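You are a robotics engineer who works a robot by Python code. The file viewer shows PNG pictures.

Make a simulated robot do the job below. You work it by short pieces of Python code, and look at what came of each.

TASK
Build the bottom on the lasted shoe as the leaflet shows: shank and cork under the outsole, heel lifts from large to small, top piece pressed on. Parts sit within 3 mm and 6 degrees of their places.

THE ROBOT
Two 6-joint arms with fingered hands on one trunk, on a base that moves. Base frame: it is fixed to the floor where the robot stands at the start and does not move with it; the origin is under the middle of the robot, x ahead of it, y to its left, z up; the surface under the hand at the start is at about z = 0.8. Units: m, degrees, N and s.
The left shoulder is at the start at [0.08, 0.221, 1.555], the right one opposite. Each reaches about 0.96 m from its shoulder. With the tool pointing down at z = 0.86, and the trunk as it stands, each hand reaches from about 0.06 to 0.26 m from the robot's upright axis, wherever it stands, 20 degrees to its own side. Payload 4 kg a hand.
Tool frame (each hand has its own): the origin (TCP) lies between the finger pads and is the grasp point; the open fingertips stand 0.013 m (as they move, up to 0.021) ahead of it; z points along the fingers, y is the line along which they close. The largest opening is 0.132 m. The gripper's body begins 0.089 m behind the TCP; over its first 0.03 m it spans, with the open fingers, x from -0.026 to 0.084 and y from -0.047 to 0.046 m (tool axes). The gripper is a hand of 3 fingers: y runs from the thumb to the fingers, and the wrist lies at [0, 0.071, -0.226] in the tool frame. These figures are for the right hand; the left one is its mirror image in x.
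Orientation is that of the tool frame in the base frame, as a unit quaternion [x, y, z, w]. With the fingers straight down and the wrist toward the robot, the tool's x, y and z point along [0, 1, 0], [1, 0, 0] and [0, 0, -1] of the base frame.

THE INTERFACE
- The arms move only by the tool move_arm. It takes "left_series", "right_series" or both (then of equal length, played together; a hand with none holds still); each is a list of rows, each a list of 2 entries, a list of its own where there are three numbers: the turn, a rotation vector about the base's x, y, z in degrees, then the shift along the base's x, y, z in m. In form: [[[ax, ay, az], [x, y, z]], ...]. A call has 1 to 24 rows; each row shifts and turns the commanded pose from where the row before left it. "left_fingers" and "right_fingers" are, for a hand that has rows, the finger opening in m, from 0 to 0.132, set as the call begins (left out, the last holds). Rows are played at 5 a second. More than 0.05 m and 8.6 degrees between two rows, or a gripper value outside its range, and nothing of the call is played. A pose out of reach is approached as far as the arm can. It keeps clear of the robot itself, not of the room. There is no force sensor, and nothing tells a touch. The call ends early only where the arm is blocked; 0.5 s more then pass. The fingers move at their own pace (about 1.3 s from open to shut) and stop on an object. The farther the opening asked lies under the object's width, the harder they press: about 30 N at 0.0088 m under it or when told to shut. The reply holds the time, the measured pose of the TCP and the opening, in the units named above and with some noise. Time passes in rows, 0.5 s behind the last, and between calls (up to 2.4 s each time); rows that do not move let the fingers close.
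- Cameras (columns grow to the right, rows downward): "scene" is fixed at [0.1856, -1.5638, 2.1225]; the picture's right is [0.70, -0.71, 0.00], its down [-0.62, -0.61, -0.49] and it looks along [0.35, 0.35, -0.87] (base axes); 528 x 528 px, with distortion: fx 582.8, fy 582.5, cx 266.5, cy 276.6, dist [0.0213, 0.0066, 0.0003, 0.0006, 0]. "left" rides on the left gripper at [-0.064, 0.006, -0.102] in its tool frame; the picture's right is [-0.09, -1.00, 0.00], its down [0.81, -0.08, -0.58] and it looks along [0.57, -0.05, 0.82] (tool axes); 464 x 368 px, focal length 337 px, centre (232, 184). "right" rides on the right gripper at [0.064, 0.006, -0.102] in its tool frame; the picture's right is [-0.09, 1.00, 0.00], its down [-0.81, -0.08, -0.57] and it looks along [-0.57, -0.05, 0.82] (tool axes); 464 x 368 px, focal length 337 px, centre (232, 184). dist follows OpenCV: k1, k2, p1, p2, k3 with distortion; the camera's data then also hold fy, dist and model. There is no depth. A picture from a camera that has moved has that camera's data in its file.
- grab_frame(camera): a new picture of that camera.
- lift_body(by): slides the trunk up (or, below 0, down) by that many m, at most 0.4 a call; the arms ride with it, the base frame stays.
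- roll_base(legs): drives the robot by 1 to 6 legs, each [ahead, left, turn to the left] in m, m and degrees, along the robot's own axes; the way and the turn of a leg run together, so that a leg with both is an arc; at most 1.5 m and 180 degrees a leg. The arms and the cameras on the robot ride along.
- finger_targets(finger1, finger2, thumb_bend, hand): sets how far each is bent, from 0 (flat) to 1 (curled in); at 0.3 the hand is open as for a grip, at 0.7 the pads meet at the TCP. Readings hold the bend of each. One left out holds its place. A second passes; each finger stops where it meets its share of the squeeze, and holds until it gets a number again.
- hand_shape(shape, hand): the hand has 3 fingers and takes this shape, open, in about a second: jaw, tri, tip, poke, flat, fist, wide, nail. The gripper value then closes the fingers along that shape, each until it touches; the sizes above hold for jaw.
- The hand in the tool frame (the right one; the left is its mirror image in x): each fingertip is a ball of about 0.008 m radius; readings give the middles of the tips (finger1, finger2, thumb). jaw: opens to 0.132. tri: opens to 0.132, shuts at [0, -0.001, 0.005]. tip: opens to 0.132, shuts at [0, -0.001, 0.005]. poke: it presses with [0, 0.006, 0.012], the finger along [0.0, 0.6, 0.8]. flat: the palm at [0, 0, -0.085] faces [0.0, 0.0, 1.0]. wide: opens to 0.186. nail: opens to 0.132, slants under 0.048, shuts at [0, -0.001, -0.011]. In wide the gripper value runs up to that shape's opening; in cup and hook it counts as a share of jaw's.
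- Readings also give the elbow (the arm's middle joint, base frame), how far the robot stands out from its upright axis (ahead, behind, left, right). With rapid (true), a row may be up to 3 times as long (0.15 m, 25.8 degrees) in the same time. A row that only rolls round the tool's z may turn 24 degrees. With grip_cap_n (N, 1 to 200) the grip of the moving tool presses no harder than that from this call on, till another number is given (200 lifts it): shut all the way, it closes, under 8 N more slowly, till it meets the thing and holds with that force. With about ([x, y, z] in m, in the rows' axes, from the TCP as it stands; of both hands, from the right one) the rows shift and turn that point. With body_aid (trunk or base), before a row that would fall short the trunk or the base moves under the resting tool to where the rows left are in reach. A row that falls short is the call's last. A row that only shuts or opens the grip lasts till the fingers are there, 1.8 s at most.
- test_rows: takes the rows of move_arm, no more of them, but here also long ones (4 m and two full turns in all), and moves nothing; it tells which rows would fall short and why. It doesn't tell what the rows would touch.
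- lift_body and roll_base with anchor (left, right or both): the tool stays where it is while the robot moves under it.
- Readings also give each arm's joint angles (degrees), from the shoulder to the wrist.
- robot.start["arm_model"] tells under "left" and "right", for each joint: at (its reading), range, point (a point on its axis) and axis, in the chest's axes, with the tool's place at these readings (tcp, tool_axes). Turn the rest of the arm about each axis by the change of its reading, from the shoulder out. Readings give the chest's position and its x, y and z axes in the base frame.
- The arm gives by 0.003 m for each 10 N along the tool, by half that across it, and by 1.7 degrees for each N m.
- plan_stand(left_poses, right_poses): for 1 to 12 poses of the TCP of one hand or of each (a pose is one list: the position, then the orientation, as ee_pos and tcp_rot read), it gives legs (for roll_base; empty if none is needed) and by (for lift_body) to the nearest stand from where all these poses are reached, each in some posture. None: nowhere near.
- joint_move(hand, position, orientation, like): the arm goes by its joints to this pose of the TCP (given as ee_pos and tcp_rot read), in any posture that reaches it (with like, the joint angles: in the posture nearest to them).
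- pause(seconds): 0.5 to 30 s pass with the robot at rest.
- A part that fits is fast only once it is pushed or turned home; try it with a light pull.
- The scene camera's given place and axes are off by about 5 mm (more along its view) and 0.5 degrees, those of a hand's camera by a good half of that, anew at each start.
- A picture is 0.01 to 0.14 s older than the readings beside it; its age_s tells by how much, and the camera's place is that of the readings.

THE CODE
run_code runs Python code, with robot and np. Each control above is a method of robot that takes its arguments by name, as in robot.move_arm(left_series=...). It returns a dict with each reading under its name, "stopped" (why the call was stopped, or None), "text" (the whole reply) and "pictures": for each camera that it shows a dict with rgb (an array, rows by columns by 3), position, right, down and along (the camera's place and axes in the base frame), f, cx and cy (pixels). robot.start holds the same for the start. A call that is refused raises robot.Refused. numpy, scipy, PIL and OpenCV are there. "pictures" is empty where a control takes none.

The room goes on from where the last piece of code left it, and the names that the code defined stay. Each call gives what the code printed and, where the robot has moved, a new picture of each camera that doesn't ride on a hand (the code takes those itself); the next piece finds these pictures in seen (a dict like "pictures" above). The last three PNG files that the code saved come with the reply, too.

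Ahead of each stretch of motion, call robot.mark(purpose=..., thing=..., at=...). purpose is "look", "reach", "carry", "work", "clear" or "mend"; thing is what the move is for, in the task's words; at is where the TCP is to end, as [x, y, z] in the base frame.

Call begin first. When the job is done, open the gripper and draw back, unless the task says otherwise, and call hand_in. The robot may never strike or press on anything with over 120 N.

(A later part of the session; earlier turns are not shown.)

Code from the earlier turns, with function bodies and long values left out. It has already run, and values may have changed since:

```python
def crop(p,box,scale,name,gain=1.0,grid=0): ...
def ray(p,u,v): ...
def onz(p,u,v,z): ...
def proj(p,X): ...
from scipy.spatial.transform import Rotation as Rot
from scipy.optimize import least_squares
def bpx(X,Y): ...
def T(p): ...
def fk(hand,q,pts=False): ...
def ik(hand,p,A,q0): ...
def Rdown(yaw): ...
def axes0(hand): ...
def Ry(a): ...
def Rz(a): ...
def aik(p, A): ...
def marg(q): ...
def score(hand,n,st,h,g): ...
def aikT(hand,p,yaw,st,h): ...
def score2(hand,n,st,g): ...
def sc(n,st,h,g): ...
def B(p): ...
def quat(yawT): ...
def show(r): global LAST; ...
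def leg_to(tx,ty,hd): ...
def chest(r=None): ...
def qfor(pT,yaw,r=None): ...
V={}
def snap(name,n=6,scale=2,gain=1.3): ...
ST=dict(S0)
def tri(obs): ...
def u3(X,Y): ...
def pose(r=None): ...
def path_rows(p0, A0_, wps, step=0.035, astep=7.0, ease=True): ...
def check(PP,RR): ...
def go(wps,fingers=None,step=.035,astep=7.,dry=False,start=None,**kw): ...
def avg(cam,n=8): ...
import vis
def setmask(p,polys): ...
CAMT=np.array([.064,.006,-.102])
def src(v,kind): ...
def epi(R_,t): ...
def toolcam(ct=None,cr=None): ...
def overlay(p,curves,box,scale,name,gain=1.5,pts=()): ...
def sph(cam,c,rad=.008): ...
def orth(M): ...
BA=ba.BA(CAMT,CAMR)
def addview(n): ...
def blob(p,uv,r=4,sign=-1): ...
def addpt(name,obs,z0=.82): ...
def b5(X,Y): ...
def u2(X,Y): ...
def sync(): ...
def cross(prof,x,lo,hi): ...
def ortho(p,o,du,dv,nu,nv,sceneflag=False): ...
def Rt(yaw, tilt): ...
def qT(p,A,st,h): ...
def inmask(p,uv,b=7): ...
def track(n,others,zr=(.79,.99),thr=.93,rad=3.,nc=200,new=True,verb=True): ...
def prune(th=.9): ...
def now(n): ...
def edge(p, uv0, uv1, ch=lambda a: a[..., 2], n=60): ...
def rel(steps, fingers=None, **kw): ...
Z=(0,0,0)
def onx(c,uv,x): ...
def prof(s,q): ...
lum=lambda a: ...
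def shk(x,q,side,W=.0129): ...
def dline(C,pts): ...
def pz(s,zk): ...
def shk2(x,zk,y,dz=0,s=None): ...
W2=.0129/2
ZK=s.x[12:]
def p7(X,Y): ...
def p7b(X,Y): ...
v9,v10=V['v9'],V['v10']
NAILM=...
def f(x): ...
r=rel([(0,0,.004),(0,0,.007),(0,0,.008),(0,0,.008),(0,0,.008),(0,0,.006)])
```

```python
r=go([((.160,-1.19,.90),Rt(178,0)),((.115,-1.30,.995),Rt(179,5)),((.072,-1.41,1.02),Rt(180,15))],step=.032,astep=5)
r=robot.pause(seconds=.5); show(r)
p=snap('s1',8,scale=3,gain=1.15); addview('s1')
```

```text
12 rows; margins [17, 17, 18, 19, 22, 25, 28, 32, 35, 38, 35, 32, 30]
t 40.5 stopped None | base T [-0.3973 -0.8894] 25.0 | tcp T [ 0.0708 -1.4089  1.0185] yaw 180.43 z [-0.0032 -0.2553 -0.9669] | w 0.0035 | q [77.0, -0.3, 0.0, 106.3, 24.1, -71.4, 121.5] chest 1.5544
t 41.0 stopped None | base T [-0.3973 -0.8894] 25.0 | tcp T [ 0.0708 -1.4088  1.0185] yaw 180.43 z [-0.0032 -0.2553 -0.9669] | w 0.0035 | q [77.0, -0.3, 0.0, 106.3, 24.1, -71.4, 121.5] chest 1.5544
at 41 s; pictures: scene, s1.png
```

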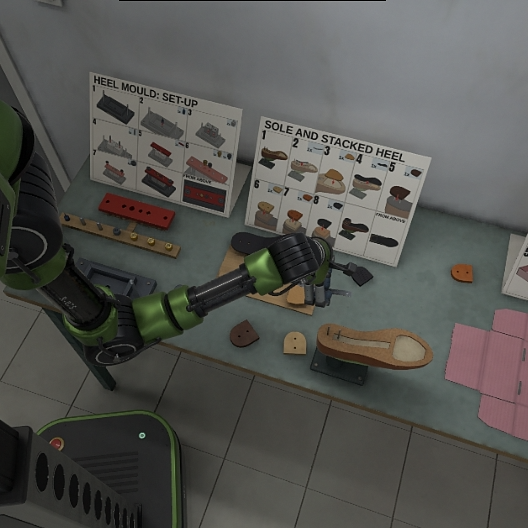

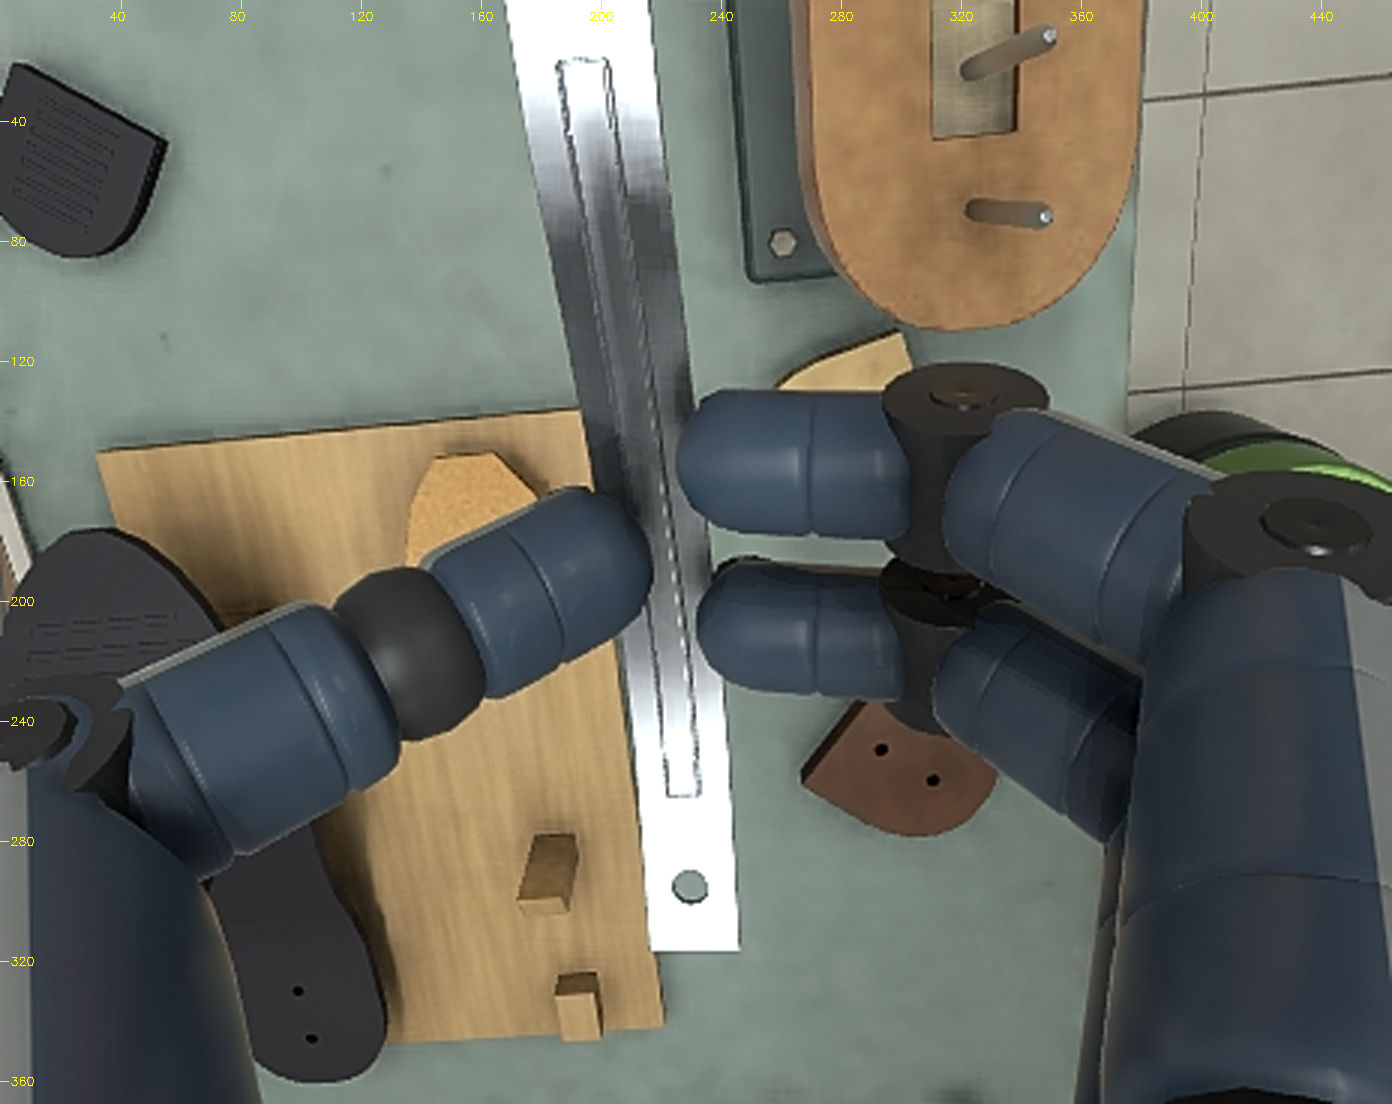

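```python
s1=V['s1']
SHM=[[(0,225),(95,198),(185,158),(190,150),(165,0),(222,0),(233,125),(350,118),(464,150),(464,368),(353,368),(362,283),(305,248),(246,235),(250,321),(213,321),(205,222),(68,300),(92,368),(0,368)]]
setmask(s1,SHM+[[(374,0),(464,0),(464,160),(374,160)]])
BA.ct=CAMT+[.0006,.0010,0]; BA.msig=np.r_[[.001]*3,[np.radians(.3)]*3,.001,.001]
for k,uv,r_ in (('brown1',(933,780),4),('brown2',(881,749),4),('sole2',(298,991),3.5),('sole1',(311,1039),3.5)): addpt(k,dict(s1=(blob(s1,u3(*uv),r_),.25)))
addpt('sole1',dict(v1=(u3(392,450),.4),v3=(u3(244,254),.4),S=(blob(ST,bpx(213,129),1.6,1),.5)))
addpt('boardA',dict(s1=(u3(665,1027),.5)))
addpt('boardC',dict(S=(bpx(748,243),.6),s1=(u3(97,455),.6)),.803)
addpt('blkA',dict(S=(bpx(932,396),.6),s1=(u3(160,141),.6)),.806)
addpt('pinR',dict(S=(bpx(742,643),.7),s1=(blob(s1,u3(1046,216),3,1),.3)),.96)
addpt('pinF',dict(S=(bpx(811,661),.7),s1=(blob(s1,u3(1050,35),3,1),.3)),.96)
addpt('pinRb',dict(S=(bpx(736,688),.7),s1=(u3(975,209),.7)),.92)
BA.solve(verbose=['s1','S']); sync()
for k in ('pinR','pinF','pinRb','blkA','boardC','sole1','sole2','brown1','brown2'): print(k,BA.X[k],BA.sd(k).round(1),BA.res[('s1',k)].round(1))
overlay(s1,[],(295,0,375,90),12,'a.png',1.3)
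```

```text
mount mm [ 0.82 -0.22 -0.45] deg [0.29 0.   0.09] f,k [-0.     -0.0002] pts 252
  s1 10 med 0.05 [ 0.58  0.29 -0.07] [-0.05 -0.04 -0.05]
  S 19 med 0.13 [-0.48  4.32 -4.52] [0.13 0.24 0.53]
pinR [ 0.0157 -1.4362  0.9725] [1.4 1.1 2.8] [0. 0.]
pinF [ 0.0162 -1.4607  0.974 ] [1.4 1.1 2.7] [0. 0.]
pinRb [ 0.0164 -1.4365  0.9322] [1.3 1.1 3. ] [-0. -0.]
blkA [ 0.2406 -1.4729  0.7875] [ 8.3  1.6 15.6] [-0.1 -0. ]
boardC [ 0.2731 -1.3789  0.8146] [ 7.9  2.5 12.3] [-0. -0.]
sole1 [ 0.2499 -1.1397  0.8244] [0.9 1.  1.4] [ 0.1 -0.1]
sole2 [ 0.2503 -1.1634  0.8242] [0.8 0.9 1.1] [-0.1  0. ]
brown1 [-0.0001 -1.2282  0.8053] [0.9 1.  1.3] [0. 0.]
brown2 [ 0.0189 -1.243   0.8053] [0.9 1.  1.3] [-0.1 -0. ]
at 41 s; pictures: a.png
```

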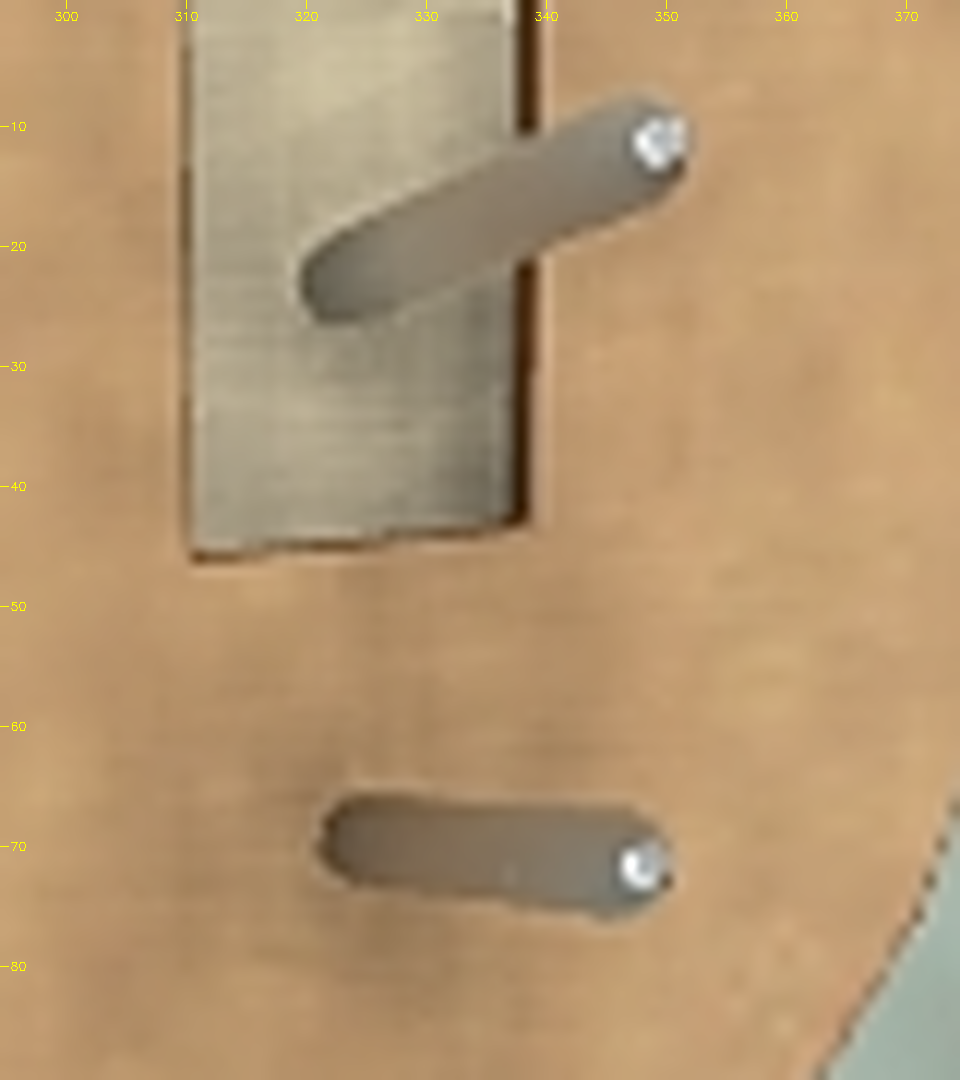

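```python
r=go([((.038,-1.522,1.013),Rt(180,25.5))],step=.032,astep=5,start=now('s1'))
p=snap('s2',8,scale=3,gain=1.15); addview('s2'); setmask(p,SHM)
```

```text
5 rows; margins [30, 29, 26, 24, 22, 21]
t 42.4 stopped None | base T [-0.3973 -0.8894] 25.0 | tcp T [ 0.0389 -1.5227  1.013 ] yaw 180.0 z [ 0.0013 -0.4294 -0.9031] | w 0.0039 | q [86.9, 5.9, 0.0, 95.8, 27.5, -63.7, 104.8] chest 1.5544
at 42 s; pictures: scene, s2.png
```

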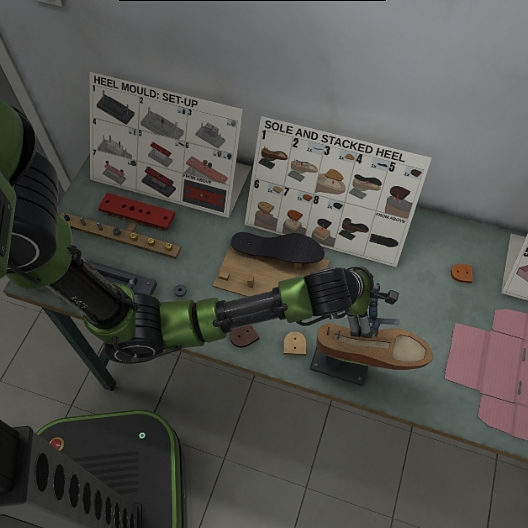

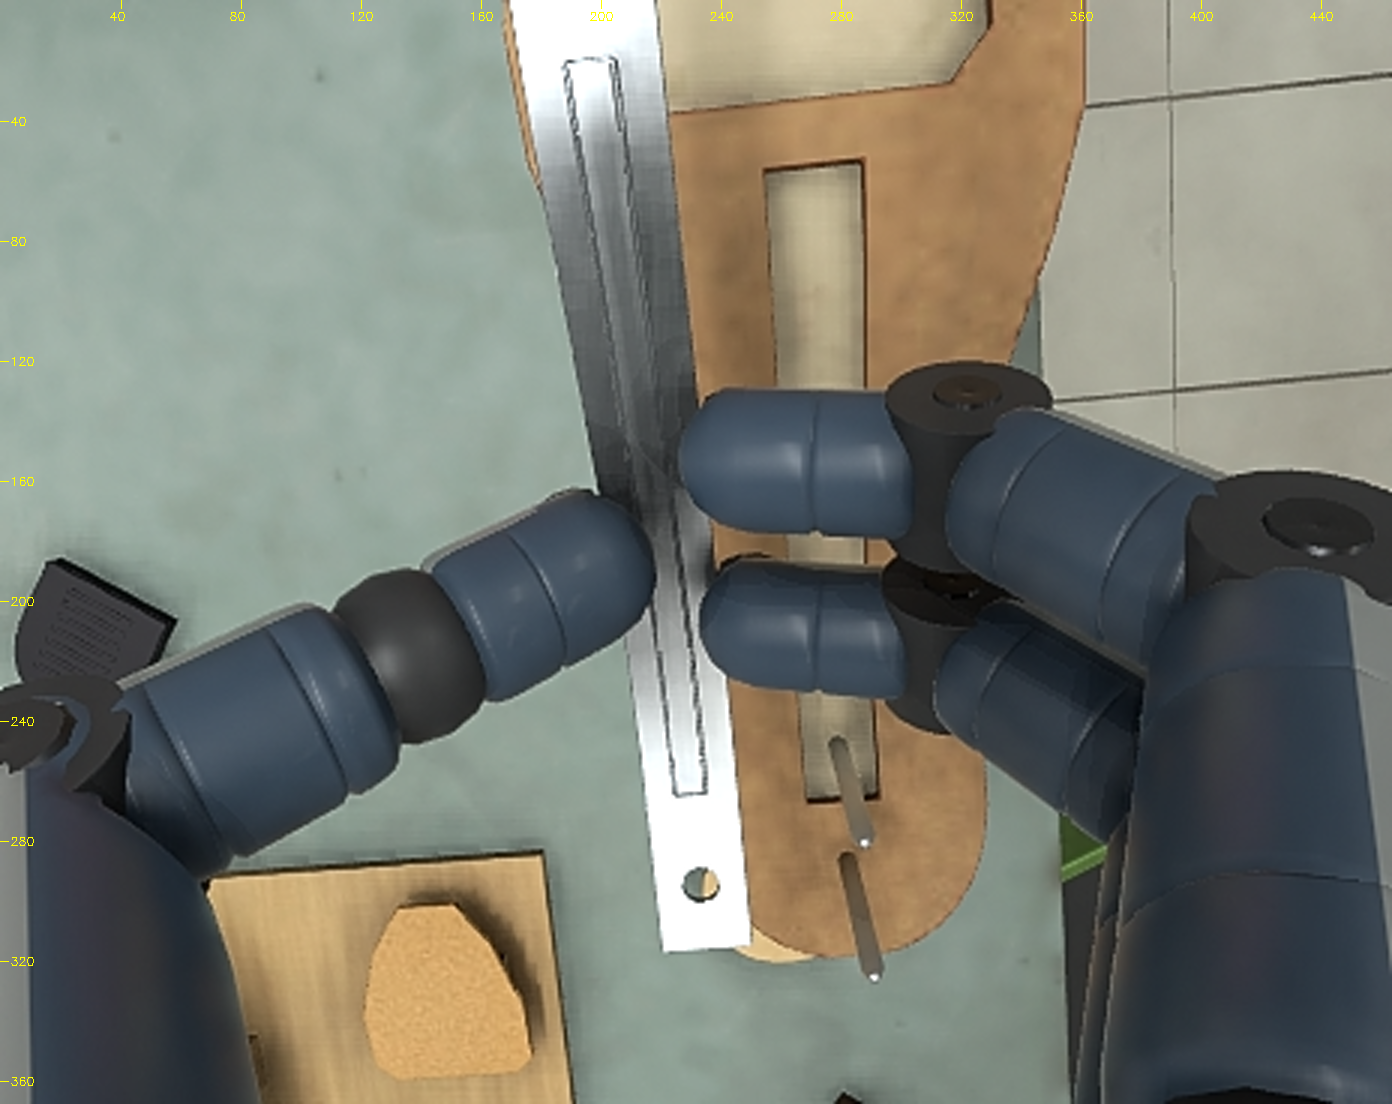

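```python
s2=V['s2']
overlay(s2,[],(210,235,310,335),11,'a.png',1.15)
overlay(s2,[],(215,0,340,70),10,'b.png',1.3)
overlay(s2,[],(110,275,195,368),10,'c.png',1.2)
```

```text
at 42 s; pictures: a.png, b.png, c.png
```

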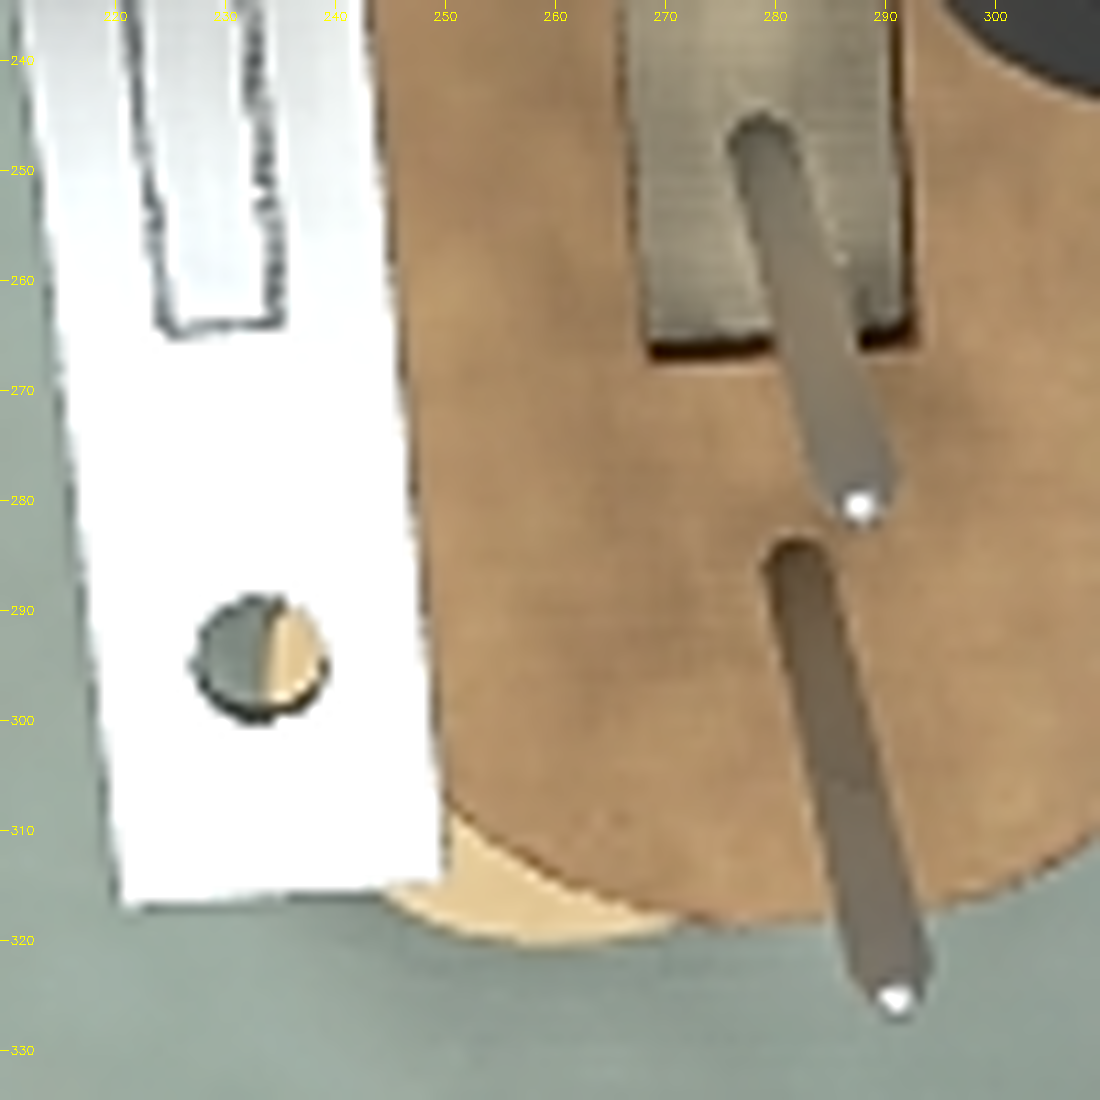

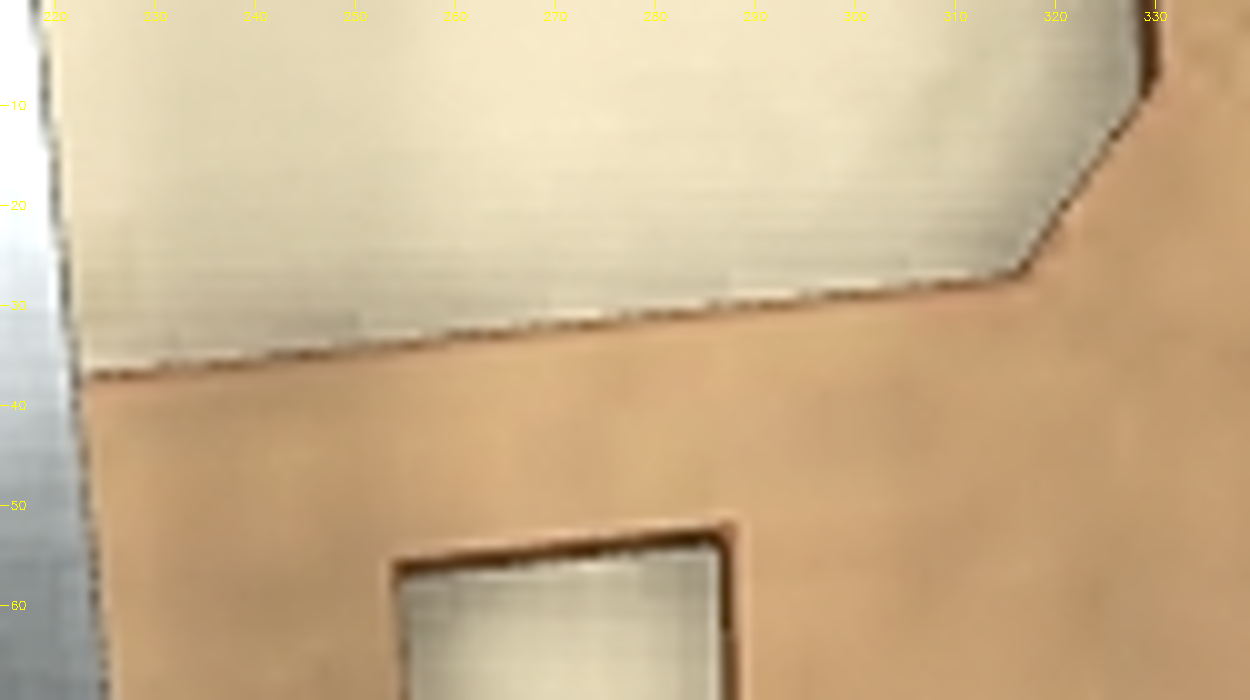

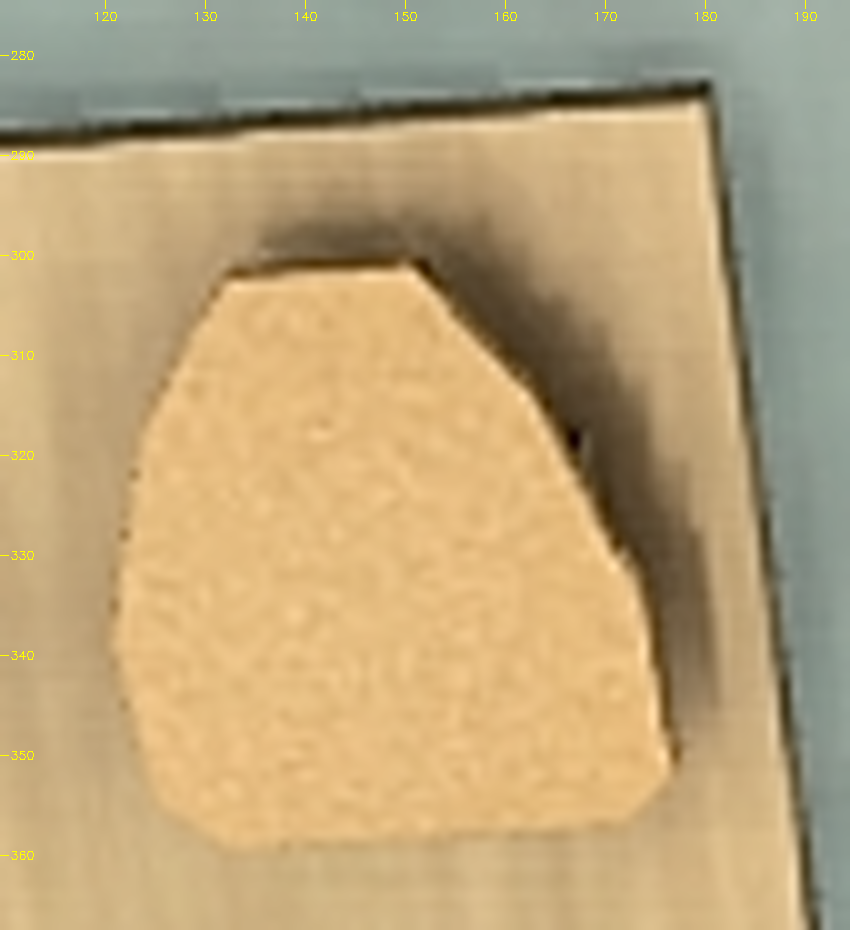

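```python
def add(name,z0=.94,**o): addpt(name,{n:((x[0],x[1]),x[2] if len(x)>2 else .3) for n,x in o.items()},z0)
add('pinF',s1=(349.4,11.3,.2),s2=(287.6,280.3,.2)); add('pinR',s1=(348.1,71.5,.2),s2=(290.9,325.2,.2))
add('pinFb',s1=(323.2,22.7),s2=(278.8,248.0)); add('pinRb',s1=(324.8,69.4),s2=(282.0,286.4))
add('gRL',s1=(310.2,46.2),s2=(268.3,267.6)); add('gRR',s1=(338.8,43.3),s2=(292.7,266.0))
add('gFL',.97,s2=(253.7,55.7),S=(*bpx(1112,733),.6)); add('gFR',.97,s2=(287.6,52.0),S=(*bpx(1104,772),.6))
add('boardB',.803,s2=(180.3,284.3),S=(*bpx(641,568),.6)); add('blkA',.806,s2=(*u3(169,622),.8))
BA.extra=[(('pinF','pinFb'),lambda a,b:(a-b)[:2]/.00015),(('pinR','pinRb'),lambda a,b:(a-b)[:2]/.00015),(('pinF','pinR'),lambda a,b:(a-b)[2:]/.0001),(('gRL','gRR'),lambda a,b:(a-b)[2:]/.0001),(('gRL','pinRb'),lambda a,b:(a-b)[2:]/.0002),(('gFL','gFR'),lambda a,b:(a-b)[2:]/.0001),
 (('boardA','boardB'),lambda a,b:(a-b)[2:]/.0003),(('boardA','boardC'),lambda a,b:(a-b)[2:]/.0003),(('brown1','brown2'),lambda a,b:(a-b)[2:]/.0001)]
v11=V['v11']; setmask(v11,NAILM+[[(175,0),(240,0),(265,325),(218,325)]])
add('shH2',.815,v9=(*blob(v9,u3(692,654),7),.2),v10=(*blob(v10,u3(691,654),7),.2),v11=(*blob(v11,u3(719,886),8),.2))
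add('blk1',.84,v9=(*u3(793,101),.5),v11=(*u3(800,305),.5),v5=(*u3(527,75),.7)); add('blk2',.84,v9=(*u3(946,87),.5),v11=(*u3(1040,267),.5)); add('blk3',.803,v9=(*u3(889,34),.5),v11=(*u3(930,134),.5)); add('blk4',.803,v9=(*u3(768,46),.5),v11=(*u3(767,161),.5))
add('blk5',.812,v9=(*u3(799,631),.5),v11=(*u3(850,854),.5),v4=(*u3(671,678),.5),v7=(*u3(668,781),.5),s1=(*u3(562,1040),.7))
BA.solve(verbose=False); sync(); track('s2',['s1'],(.795,.98),thr=.94)
BA.solve(verbose=False); print(prune()); BA.solve(verbose=['v11','s1','s2','S']); sync()
for k in ('pinR','pinF','pinRb','pinFb','gRL','gRR','gFL','gFR','boardA','boardB','blk3','shH2'): print(k,BA.X[k],BA.sd(k).round(1),{n:BA.res[(n,k)].round(1).tolist() for n in ('s1','s2','S','v11') if (n,k) in BA.res})
Pq,Aq=now('v11'); print('hole in hand at pick',(BA.X['shH2']-Pq)@Aq)
def fitshank(p,x0,hole,c1,c2,ribf,ribr,rows):
    tc=toolcam(*BA.mount())
    L0=vis.prj(tc,shk2(x0,ZK,-W2)); R0=vis.prj(tc,shk2(x0,ZK,W2))
    Lp=np.array([edge(p,(np.interp(v,L0[::-1,1],L0[::-1,0])-4,v),(np.interp(v,L0[::-1,1],L0[::-1,0])+4,v)) for v in rows]); Rp=np.array([edge(p,(np.interp(v,R0[::-1,1],R0[::-1,0])+4,v),(np.interp(v,R0[::-1,1],R0[::-1,0])-4,v)) for v in rows])
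    def f(x):
        L=vis.prj(tc,shk2(x,ZK,-W2)); R_=vis.prj(tc,shk2(x,ZK,W2))
        return np.r_[dline(L,Lp),dline(R_,Rp),L[0]-c1,R_[0]-c2,(vis.prj(tc,x[:3])-hole)*2,vis.prj(tc,shk2(x,ZK,0,-.001,[.015,.1005])).ravel()-np.r_[ribr,ribf]]
    s=least_squares(f,x0,loss='soft_l1',f_scale=.5,x_scale=np.r_[[.001]*3,[.02]*3]); print('fit',np.median(abs(s.fun)).round(2),s.x[:3],Rot.from_rotvec(s.x[3:]).as_euler('ZYX',degrees=True)); return s.x
rows=[5,20,40,60,80,100,120,240,260,280,300,310]
xa=fitshank(v11,np.array([-.049,-.001,-.011,0,-.445,0]),blob(v11,u3(719,886),8),u3(681,954),u3(771,947),u3(629,67),u3(711,796),rows)
xb=fitshank(s2,xa+[0,-.003,0,0,0,0],(233.0,294.4),(220.6,316.7),(249.8,314.3),u3(590,61),(229.6,264.3),rows)
xb=fitshank(s2,xb,(233.0,294.4),(220.6,316.7),(249.8,314.3),u3(590,61),(229.6,264.3),rows)
```

```text
s2 old 0 new 14
1
mount mm [ 0.96 -0.04 -0.5 ] deg [0.36 0.   0.14] f,k [-0.0001 -0.0005] pts 277
  v11 6 med 0.08 [-0.72  0.35  0.07] [-0.   -0.04 -0.  ]
  s1 27 med 0.09 [0.8  0.29 0.53] [-0.08 -0.    0.01]
  s2 23 med 0.09 [ 0.1   0.29 -0.34] [ 0.03 -0.07 -0.19]
  S 22 med 0.24 [-0.03  3.93 -3.36] [0.12 0.28 0.54]
pinR [ 0.0159 -1.4368  0.9747] [0.9 1.  1.4] {'s1': [-0.1, 0.1], 's2': [0.1, -0.0], 'S': [0.5, -0.4]}
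pinF [ 0.0161 -1.4611  0.9747] [0.9 1.  1.4] {'s1': [-0.0, -0.1], 's2': [0.0, 0.1], 'S': [0.0, -0.1]}
pinRb [ 0.0159 -1.4367  0.932 ] [0.9 1.  1.6] {'s1': [-0.0, -0.0], 's2': [0.0, -0.1], 'S': [-0.2, 0.2]}
pinFb [ 0.0161 -1.4611  0.9289] [1.  1.  1.7] {'s1': [0.2, 0.1], 's2': [-0.1, -0.1]}
gRL [ 0.0239 -1.4497  0.9319] [0.9 1.  1.6] {'s1': [0.2, -0.1], 's2': [-0.3, 0.2]}
gRR [ 0.0084 -1.4498  0.9319] [1.  1.  1.6] {'s1': [-0.1, 0.0], 's2': [0.1, -0.0]}
gFL [ 0.0245 -1.5694  0.9726] [1.1 1.2 2.4] {'s2': [0.0, 0.0], 'S': [0.3, 0.1]}
gFR [ 0.0091 -1.5695  0.9726] [1.1 1.2 2.4] {'s2': [0.0, -0.0], 'S': [-0.0, -0.0]}
boardA [ 0.1122 -1.1138  0.8013] [0.6 1.1 1.4] {'s1': [-0.2, -0.1], 'S': [-0.3, -0.3]}
boardB [ 0.1129 -1.3807  0.8013] [1.  1.2 1.5] {'s2': [-0.0, 0.0], 'S': [0.2, 0.8]}
blk3 [ 0.1375 -1.2133  0.802 ] [0.9 1.  3.2] {'v11': [0.0, -0.0]}
shH2 [ 0.172  -1.1179  0.8145] [0.6 1.4 1.6] {'v11': [0.0, 0.0]}
hole in hand at pick [-0.0567 -0.0009 -0.0107]
fit 0.15 [-0.0567 -0.0009 -0.0107] [  0.1686 -25.3652   0.236 ]
fit 0.17 [-0.0559 -0.0036 -0.0108] [ -0.5723 -25.1386   1.0927]
fit 0.19 [-0.0558 -0.0036 -0.0108] [ -0.5445 -24.8625   1.0508]
at 42 s; pictures: none, as the robot has not moved
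```

```python
def partR(head,pitch=0):
    c,s=np.cos(np.radians(head)),np.sin(np.radians(head)); x=np.array([c,s,0]); z=np.array([0,0,-1.]); return np.stack([x,np.cross(z,x),z],1)@Ry(np.radians(pitch))
US=-89.6
Rs=Rot.from_rotvec(xb[3:]).as_matrix(); At=partR(US)@Rs.T
tgt=BA.X['pinF']+[0,0,.0065]-At@xb[:3]; print(tgt,At)
r=go([(tgt+[.003,-.001,.009],At),(tgt,At)],step=.012,start=now('s2'))
p=snap('s3',8,scale=3,gain=1.15); addview('s3'); setmask(p,SHM)
overlay(p,[],(180,235,300,350),9,'a.png',1.0)
```

```text
[ 0.0126 -1.5163  0.9949] [[ 0.0045 -0.9999 -0.0137]
 [-0.9073  0.0016 -0.4205]
 [ 0.4205  0.0143 -0.9072]]
4 rows; margins [21, 20, 19, 18, 18]
t 43.7 stopped None | base T [-0.3973 -0.8894] 25.0 | tcp T [ 0.0139 -1.517   0.9959] yaw 179.98 z [-0.0088 -0.4201 -0.9074] | w 0.0039 | q [89.5, 3.7, 0.0, 95.7, 29.1, -63.8, 101.5] chest 1.5544
at 44 s; pictures: scene, s3.png, a.png
```

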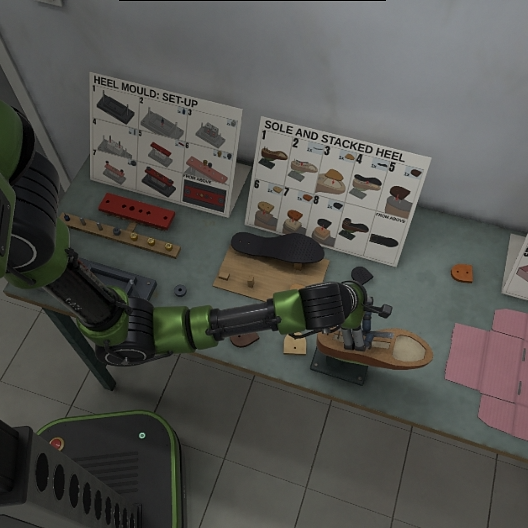

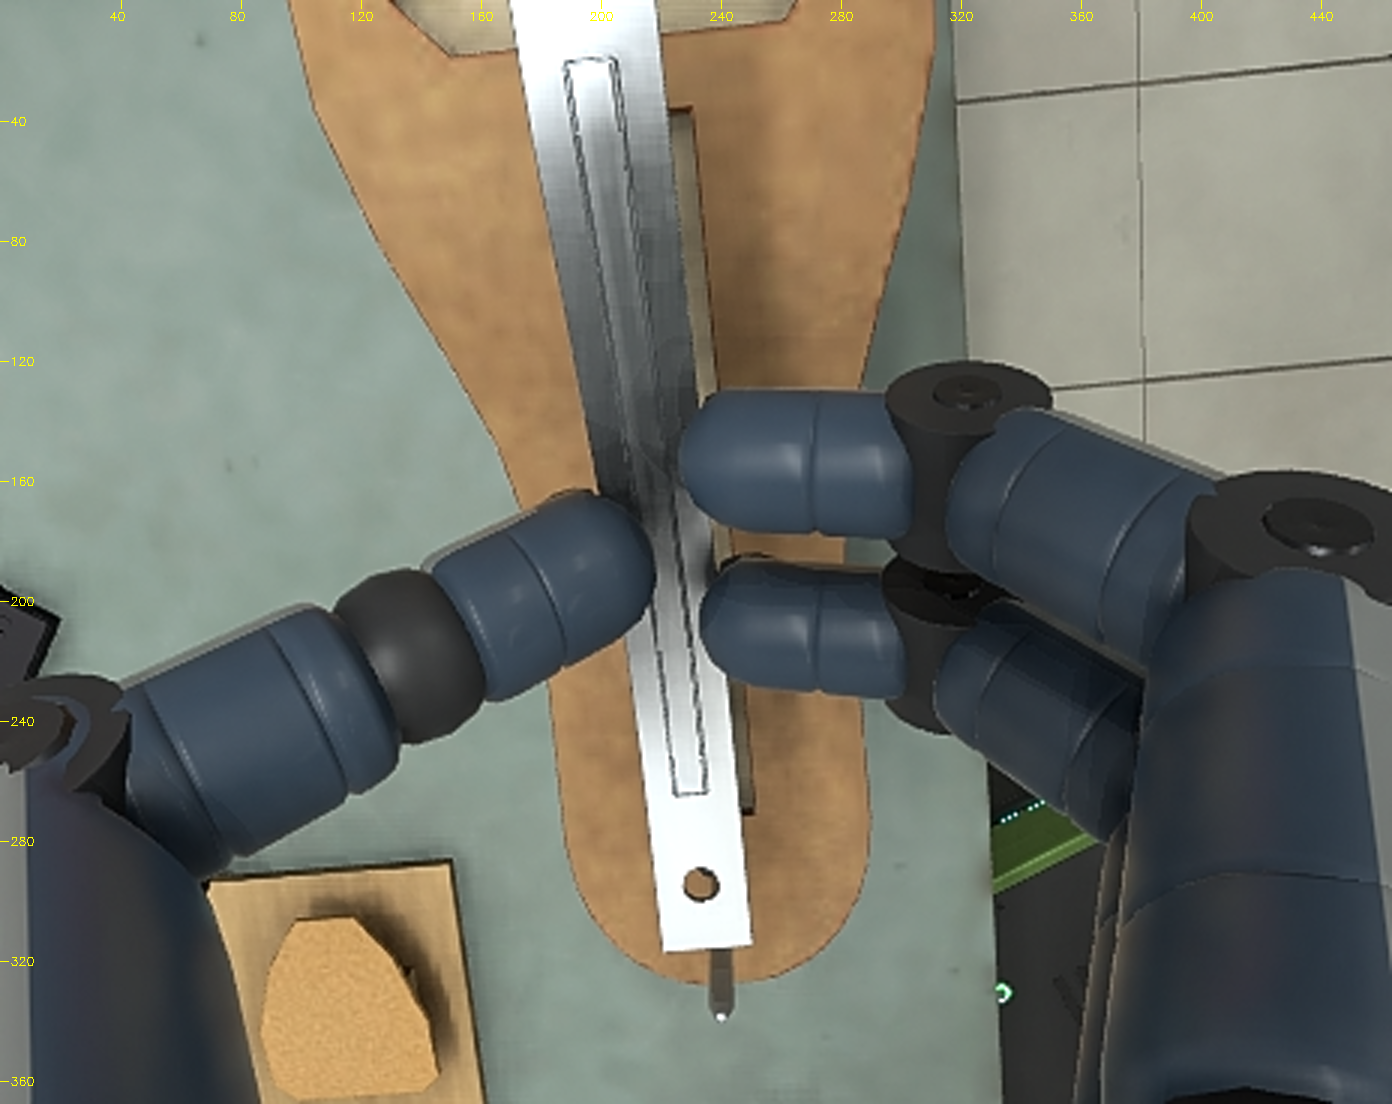

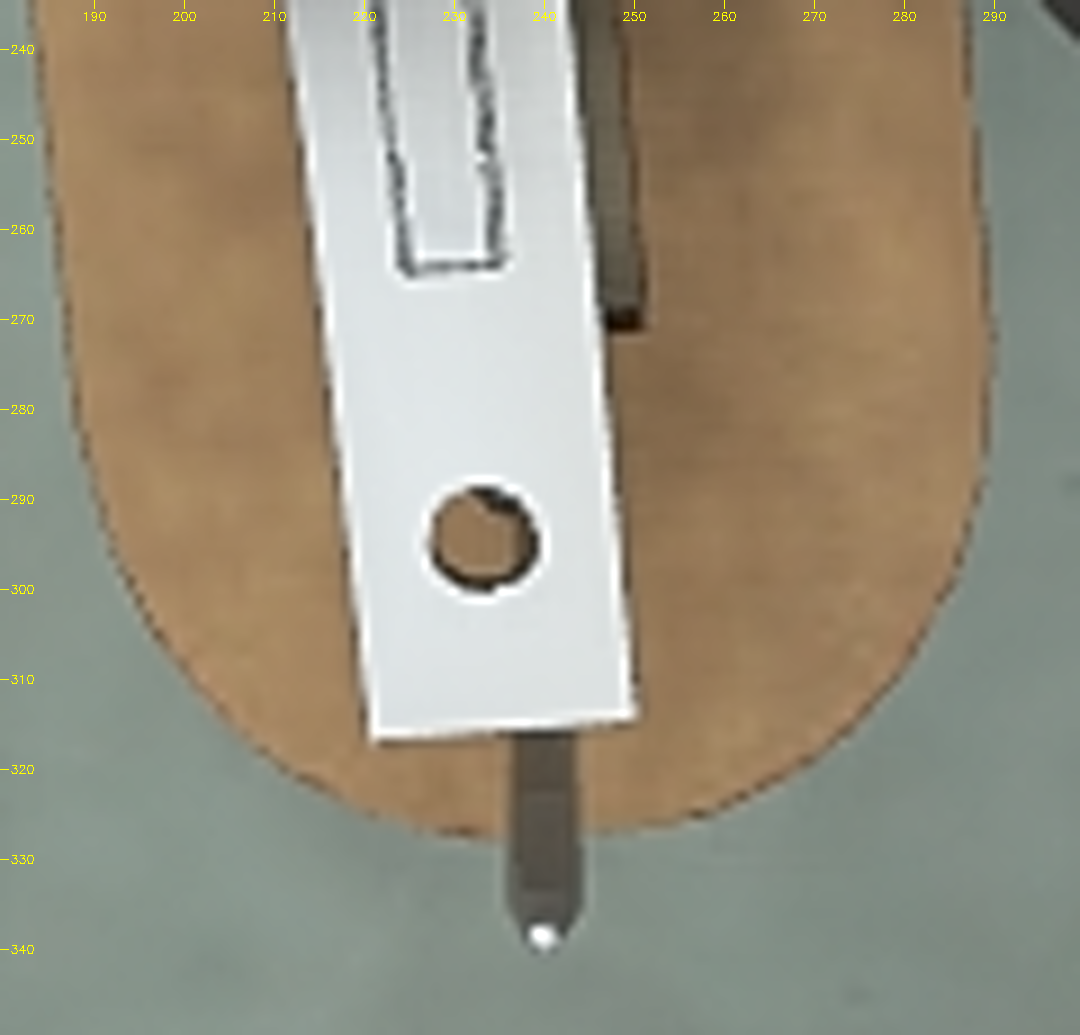

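```python
s3=V['s3']; setmask(s3,SHM+[[(314,0),(464,0),(464,368),(328,368)]]); setmask(s2,SHM+[[(362,0),(464,0),(464,368),(350,368),(345,100)]])
add('pinR',s3=(239.8,338.4,.2)); add('gRR',s3=(251.0,271.3,.4)); add('gFR',s3=(*u3(693,106),.4)); add('boardB',s3=(*u3(452,864),.5))
add('cav1',.972,s2=(316.5,27.0),s3=(*u3(785,21),.5))
track('s3',['s2','s1'],(.795,.98),thr=.94)
BA.solve(verbose=False); print(prune()); BA.solve(verbose=['s1','s2','s3']); sync()
for k in ('pinR','pinF','gRR','gFR','gFL','cav1'): print(k,BA.X[k],BA.sd(k).round(1),{n:BA.res[(n,k)].round(1).tolist() for n in ('s1','s2','s3') if (n,k) in BA.res})
xc=fitshank(s3,xb,(233.2,294.4),(220.7,316.7),(250.0,314.3),u3(590,61),(229.6,264.3),rows)
Pn,An=now('s3'); h=Pn+An@xc[:3]; print('hole-pin',(h-BA.X['pinF'])*1e3,'front',Pn+An@shk2(xc,ZK,0,0,.1065)[0],(BA.X['gFL']+BA.X['gFR'])/2, 'pin px',vis.prj(s3,BA.X['pinF']))
print((An@Rot.from_rotvec(xc[3:]).as_matrix()))
```

```text
s3 old 6 new 35
3
mount mm [ 1.03 -0.   -0.56] deg [ 0.36 -0.01  0.14] f,k [-0.0001 -0.0005] pts 312
  s1 34 med 0.09 [0.57 0.07 0.48] [-0.06 -0.02 -0.  ]
  s2 52 med 0.07 [ 0.16  0.28 -0.02] [ 0.05 -0.07 -0.13]
  s3 44 med 0.05 [ 0.21  0.33 -0.12] [-0.04  0.02 -0.05]
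pinR [ 0.016  -1.4371  0.9755] [0.8 0.9 1.2] {'s1': [-0.1, 0.1], 's2': [0.0, -0.1], 's3': [0.2, 0.1]}
pinF [ 0.0162 -1.4613  0.9755] [0.8 0.9 1.2] {'s1': [-0.1, -0.1], 's2': [0.1, 0.1]}
gRR [ 0.0085 -1.45    0.9329] [0.8 0.9 1.4] {'s1': [-0.1, -0.0], 's2': [-0.0, 0.0], 's3': [0.3, 0.0]}
gFR [ 0.0089 -1.57    0.9707] [1.  1.1 1.8] {'s2': [0.1, -0.0], 's3': [-0.2, 0.1]}
gFL [ 0.0245 -1.5699  0.9707] [1.  1.  1.8] {'s2': [-0.0, 0.0]}
cav1 [-0.0042 -1.579   0.9724] [1.  1.2 2.3] {'s2': [-0.0, 0.0], 's3': [0.0, -0.1]}
fit 0.18 [-0.0558 -0.0035 -0.0109] [ -0.5707 -25.0593   1.085 ]
hole-pin [ 0.6528 -1.1512  6.4363] front [ 0.0175 -1.569   1.0185] [ 0.0167 -1.57    0.9707] pin px [235.1501 289.6893]
[[ 0.0084 -1.      0.0052]
 [-1.     -0.0084  0.0019]
 [-0.0018 -0.0052 -1.    ]]
at 44 s; pictures: none, as the robot has not moved
```

```python
r=rel([(-.00065,.00115,-.0035)])
p=snap('s4',8,scale=3,gain=1.15); addview('s4'); s4=p; s4['mask']=s3['mask']
overlay(p,[],(210,270,265,350),13,'a.png',1.0)
add('pinR',s4=(*blob(s4,(239,342),2.5,1),.2))
track('s4',['s3','s2'],(.795,.98),thr=.94,new=False); BA.solve(verbose=False); prune(); BA.solve(verbose=['s4']); sync()
Pn,An=now('s4'); h=Pn+An@xc[:3]; print('hole-pin',(h-BA.X['pinF'])*1e3,'pin px',vis.prj(s4,BA.X['pinF']),BA.res[('s4','pinR')],BA.obs[('s4','pinR')])
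```

```text
t 44.4 stopped None | base T [-0.3973 -0.8894] 25.0 | tcp T [ 0.0126 -1.5177  0.9933] yaw 179.98 z [-0.0088 -0.4201 -0.9074] | w 0.0031 | q [89.6, 3.5, 0.0, 95.5, 29.3, -63.4, 101.2] chest 1.5544
s4 old 32 new 0
mount mm [ 1.01 -0.07 -0.6 ] deg [ 0.37 -0.01  0.12] f,k [-0.0001 -0.0005] pts 312
  s4 30 med 0.05 [-0.28  0.3  -0.76] [-0.04  0.03 -0.06]
hole-pin [-0.4792  0.0034  2.977 ] pin px [232.3031 291.2151] [ 0.023  -0.0899] (array([237.2864, 341.1666]), 0.2)
at 44 s; pictures: scene, s4.png, a.png
```

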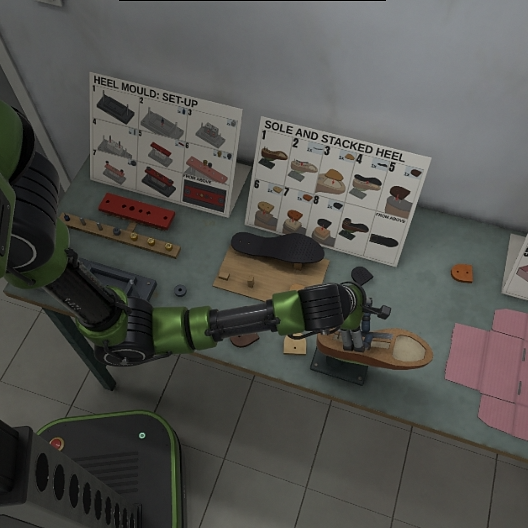

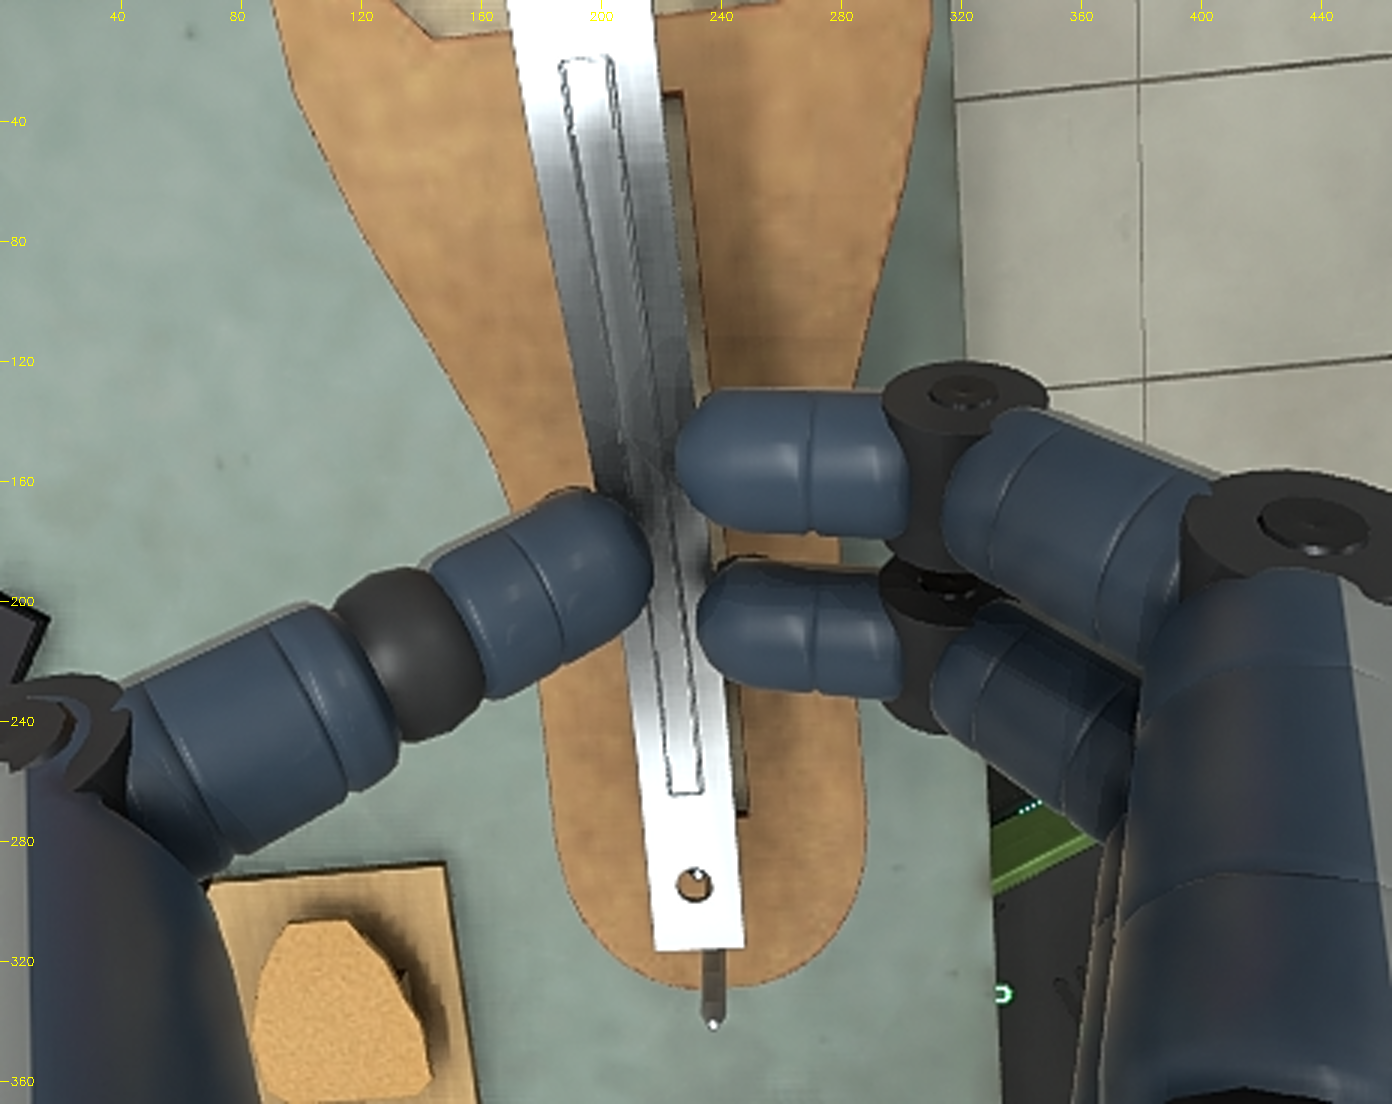

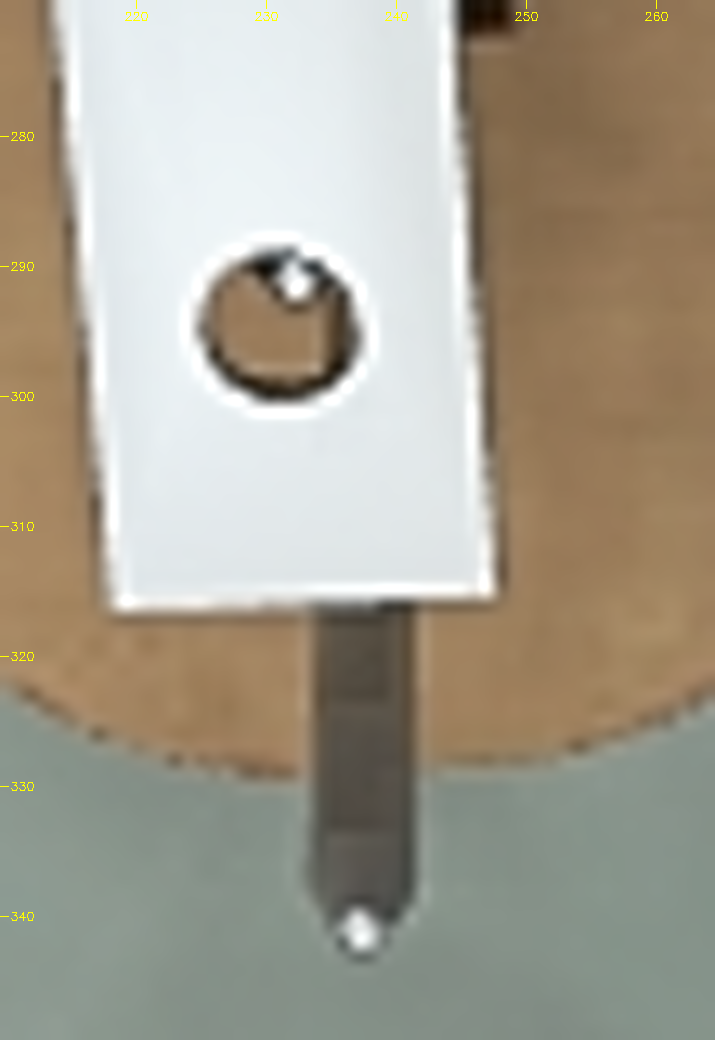

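```python
r=rel([(-.0002,0,-.002),(0,0,-.003),(0,0,-.004)])
p=snap('s5',6,scale=2,gain=1.15)
overlay(p,[],(210,270,265,360),10,'a.png',1.0)
```

```text
t 45.5 stopped None | base T [-0.3973 -0.8894] 25.0 | tcp T [ 0.0121 -1.5152  0.9836] yaw 179.98 z [-0.0088 -0.4201 -0.9074] | w 0.003 | q [89.6, 3.4, 0.0, 94.1, 29.6, -62.1, 100.3] chest 1.5544
at 46 s; pictures: scene, s5.png, a.png
```

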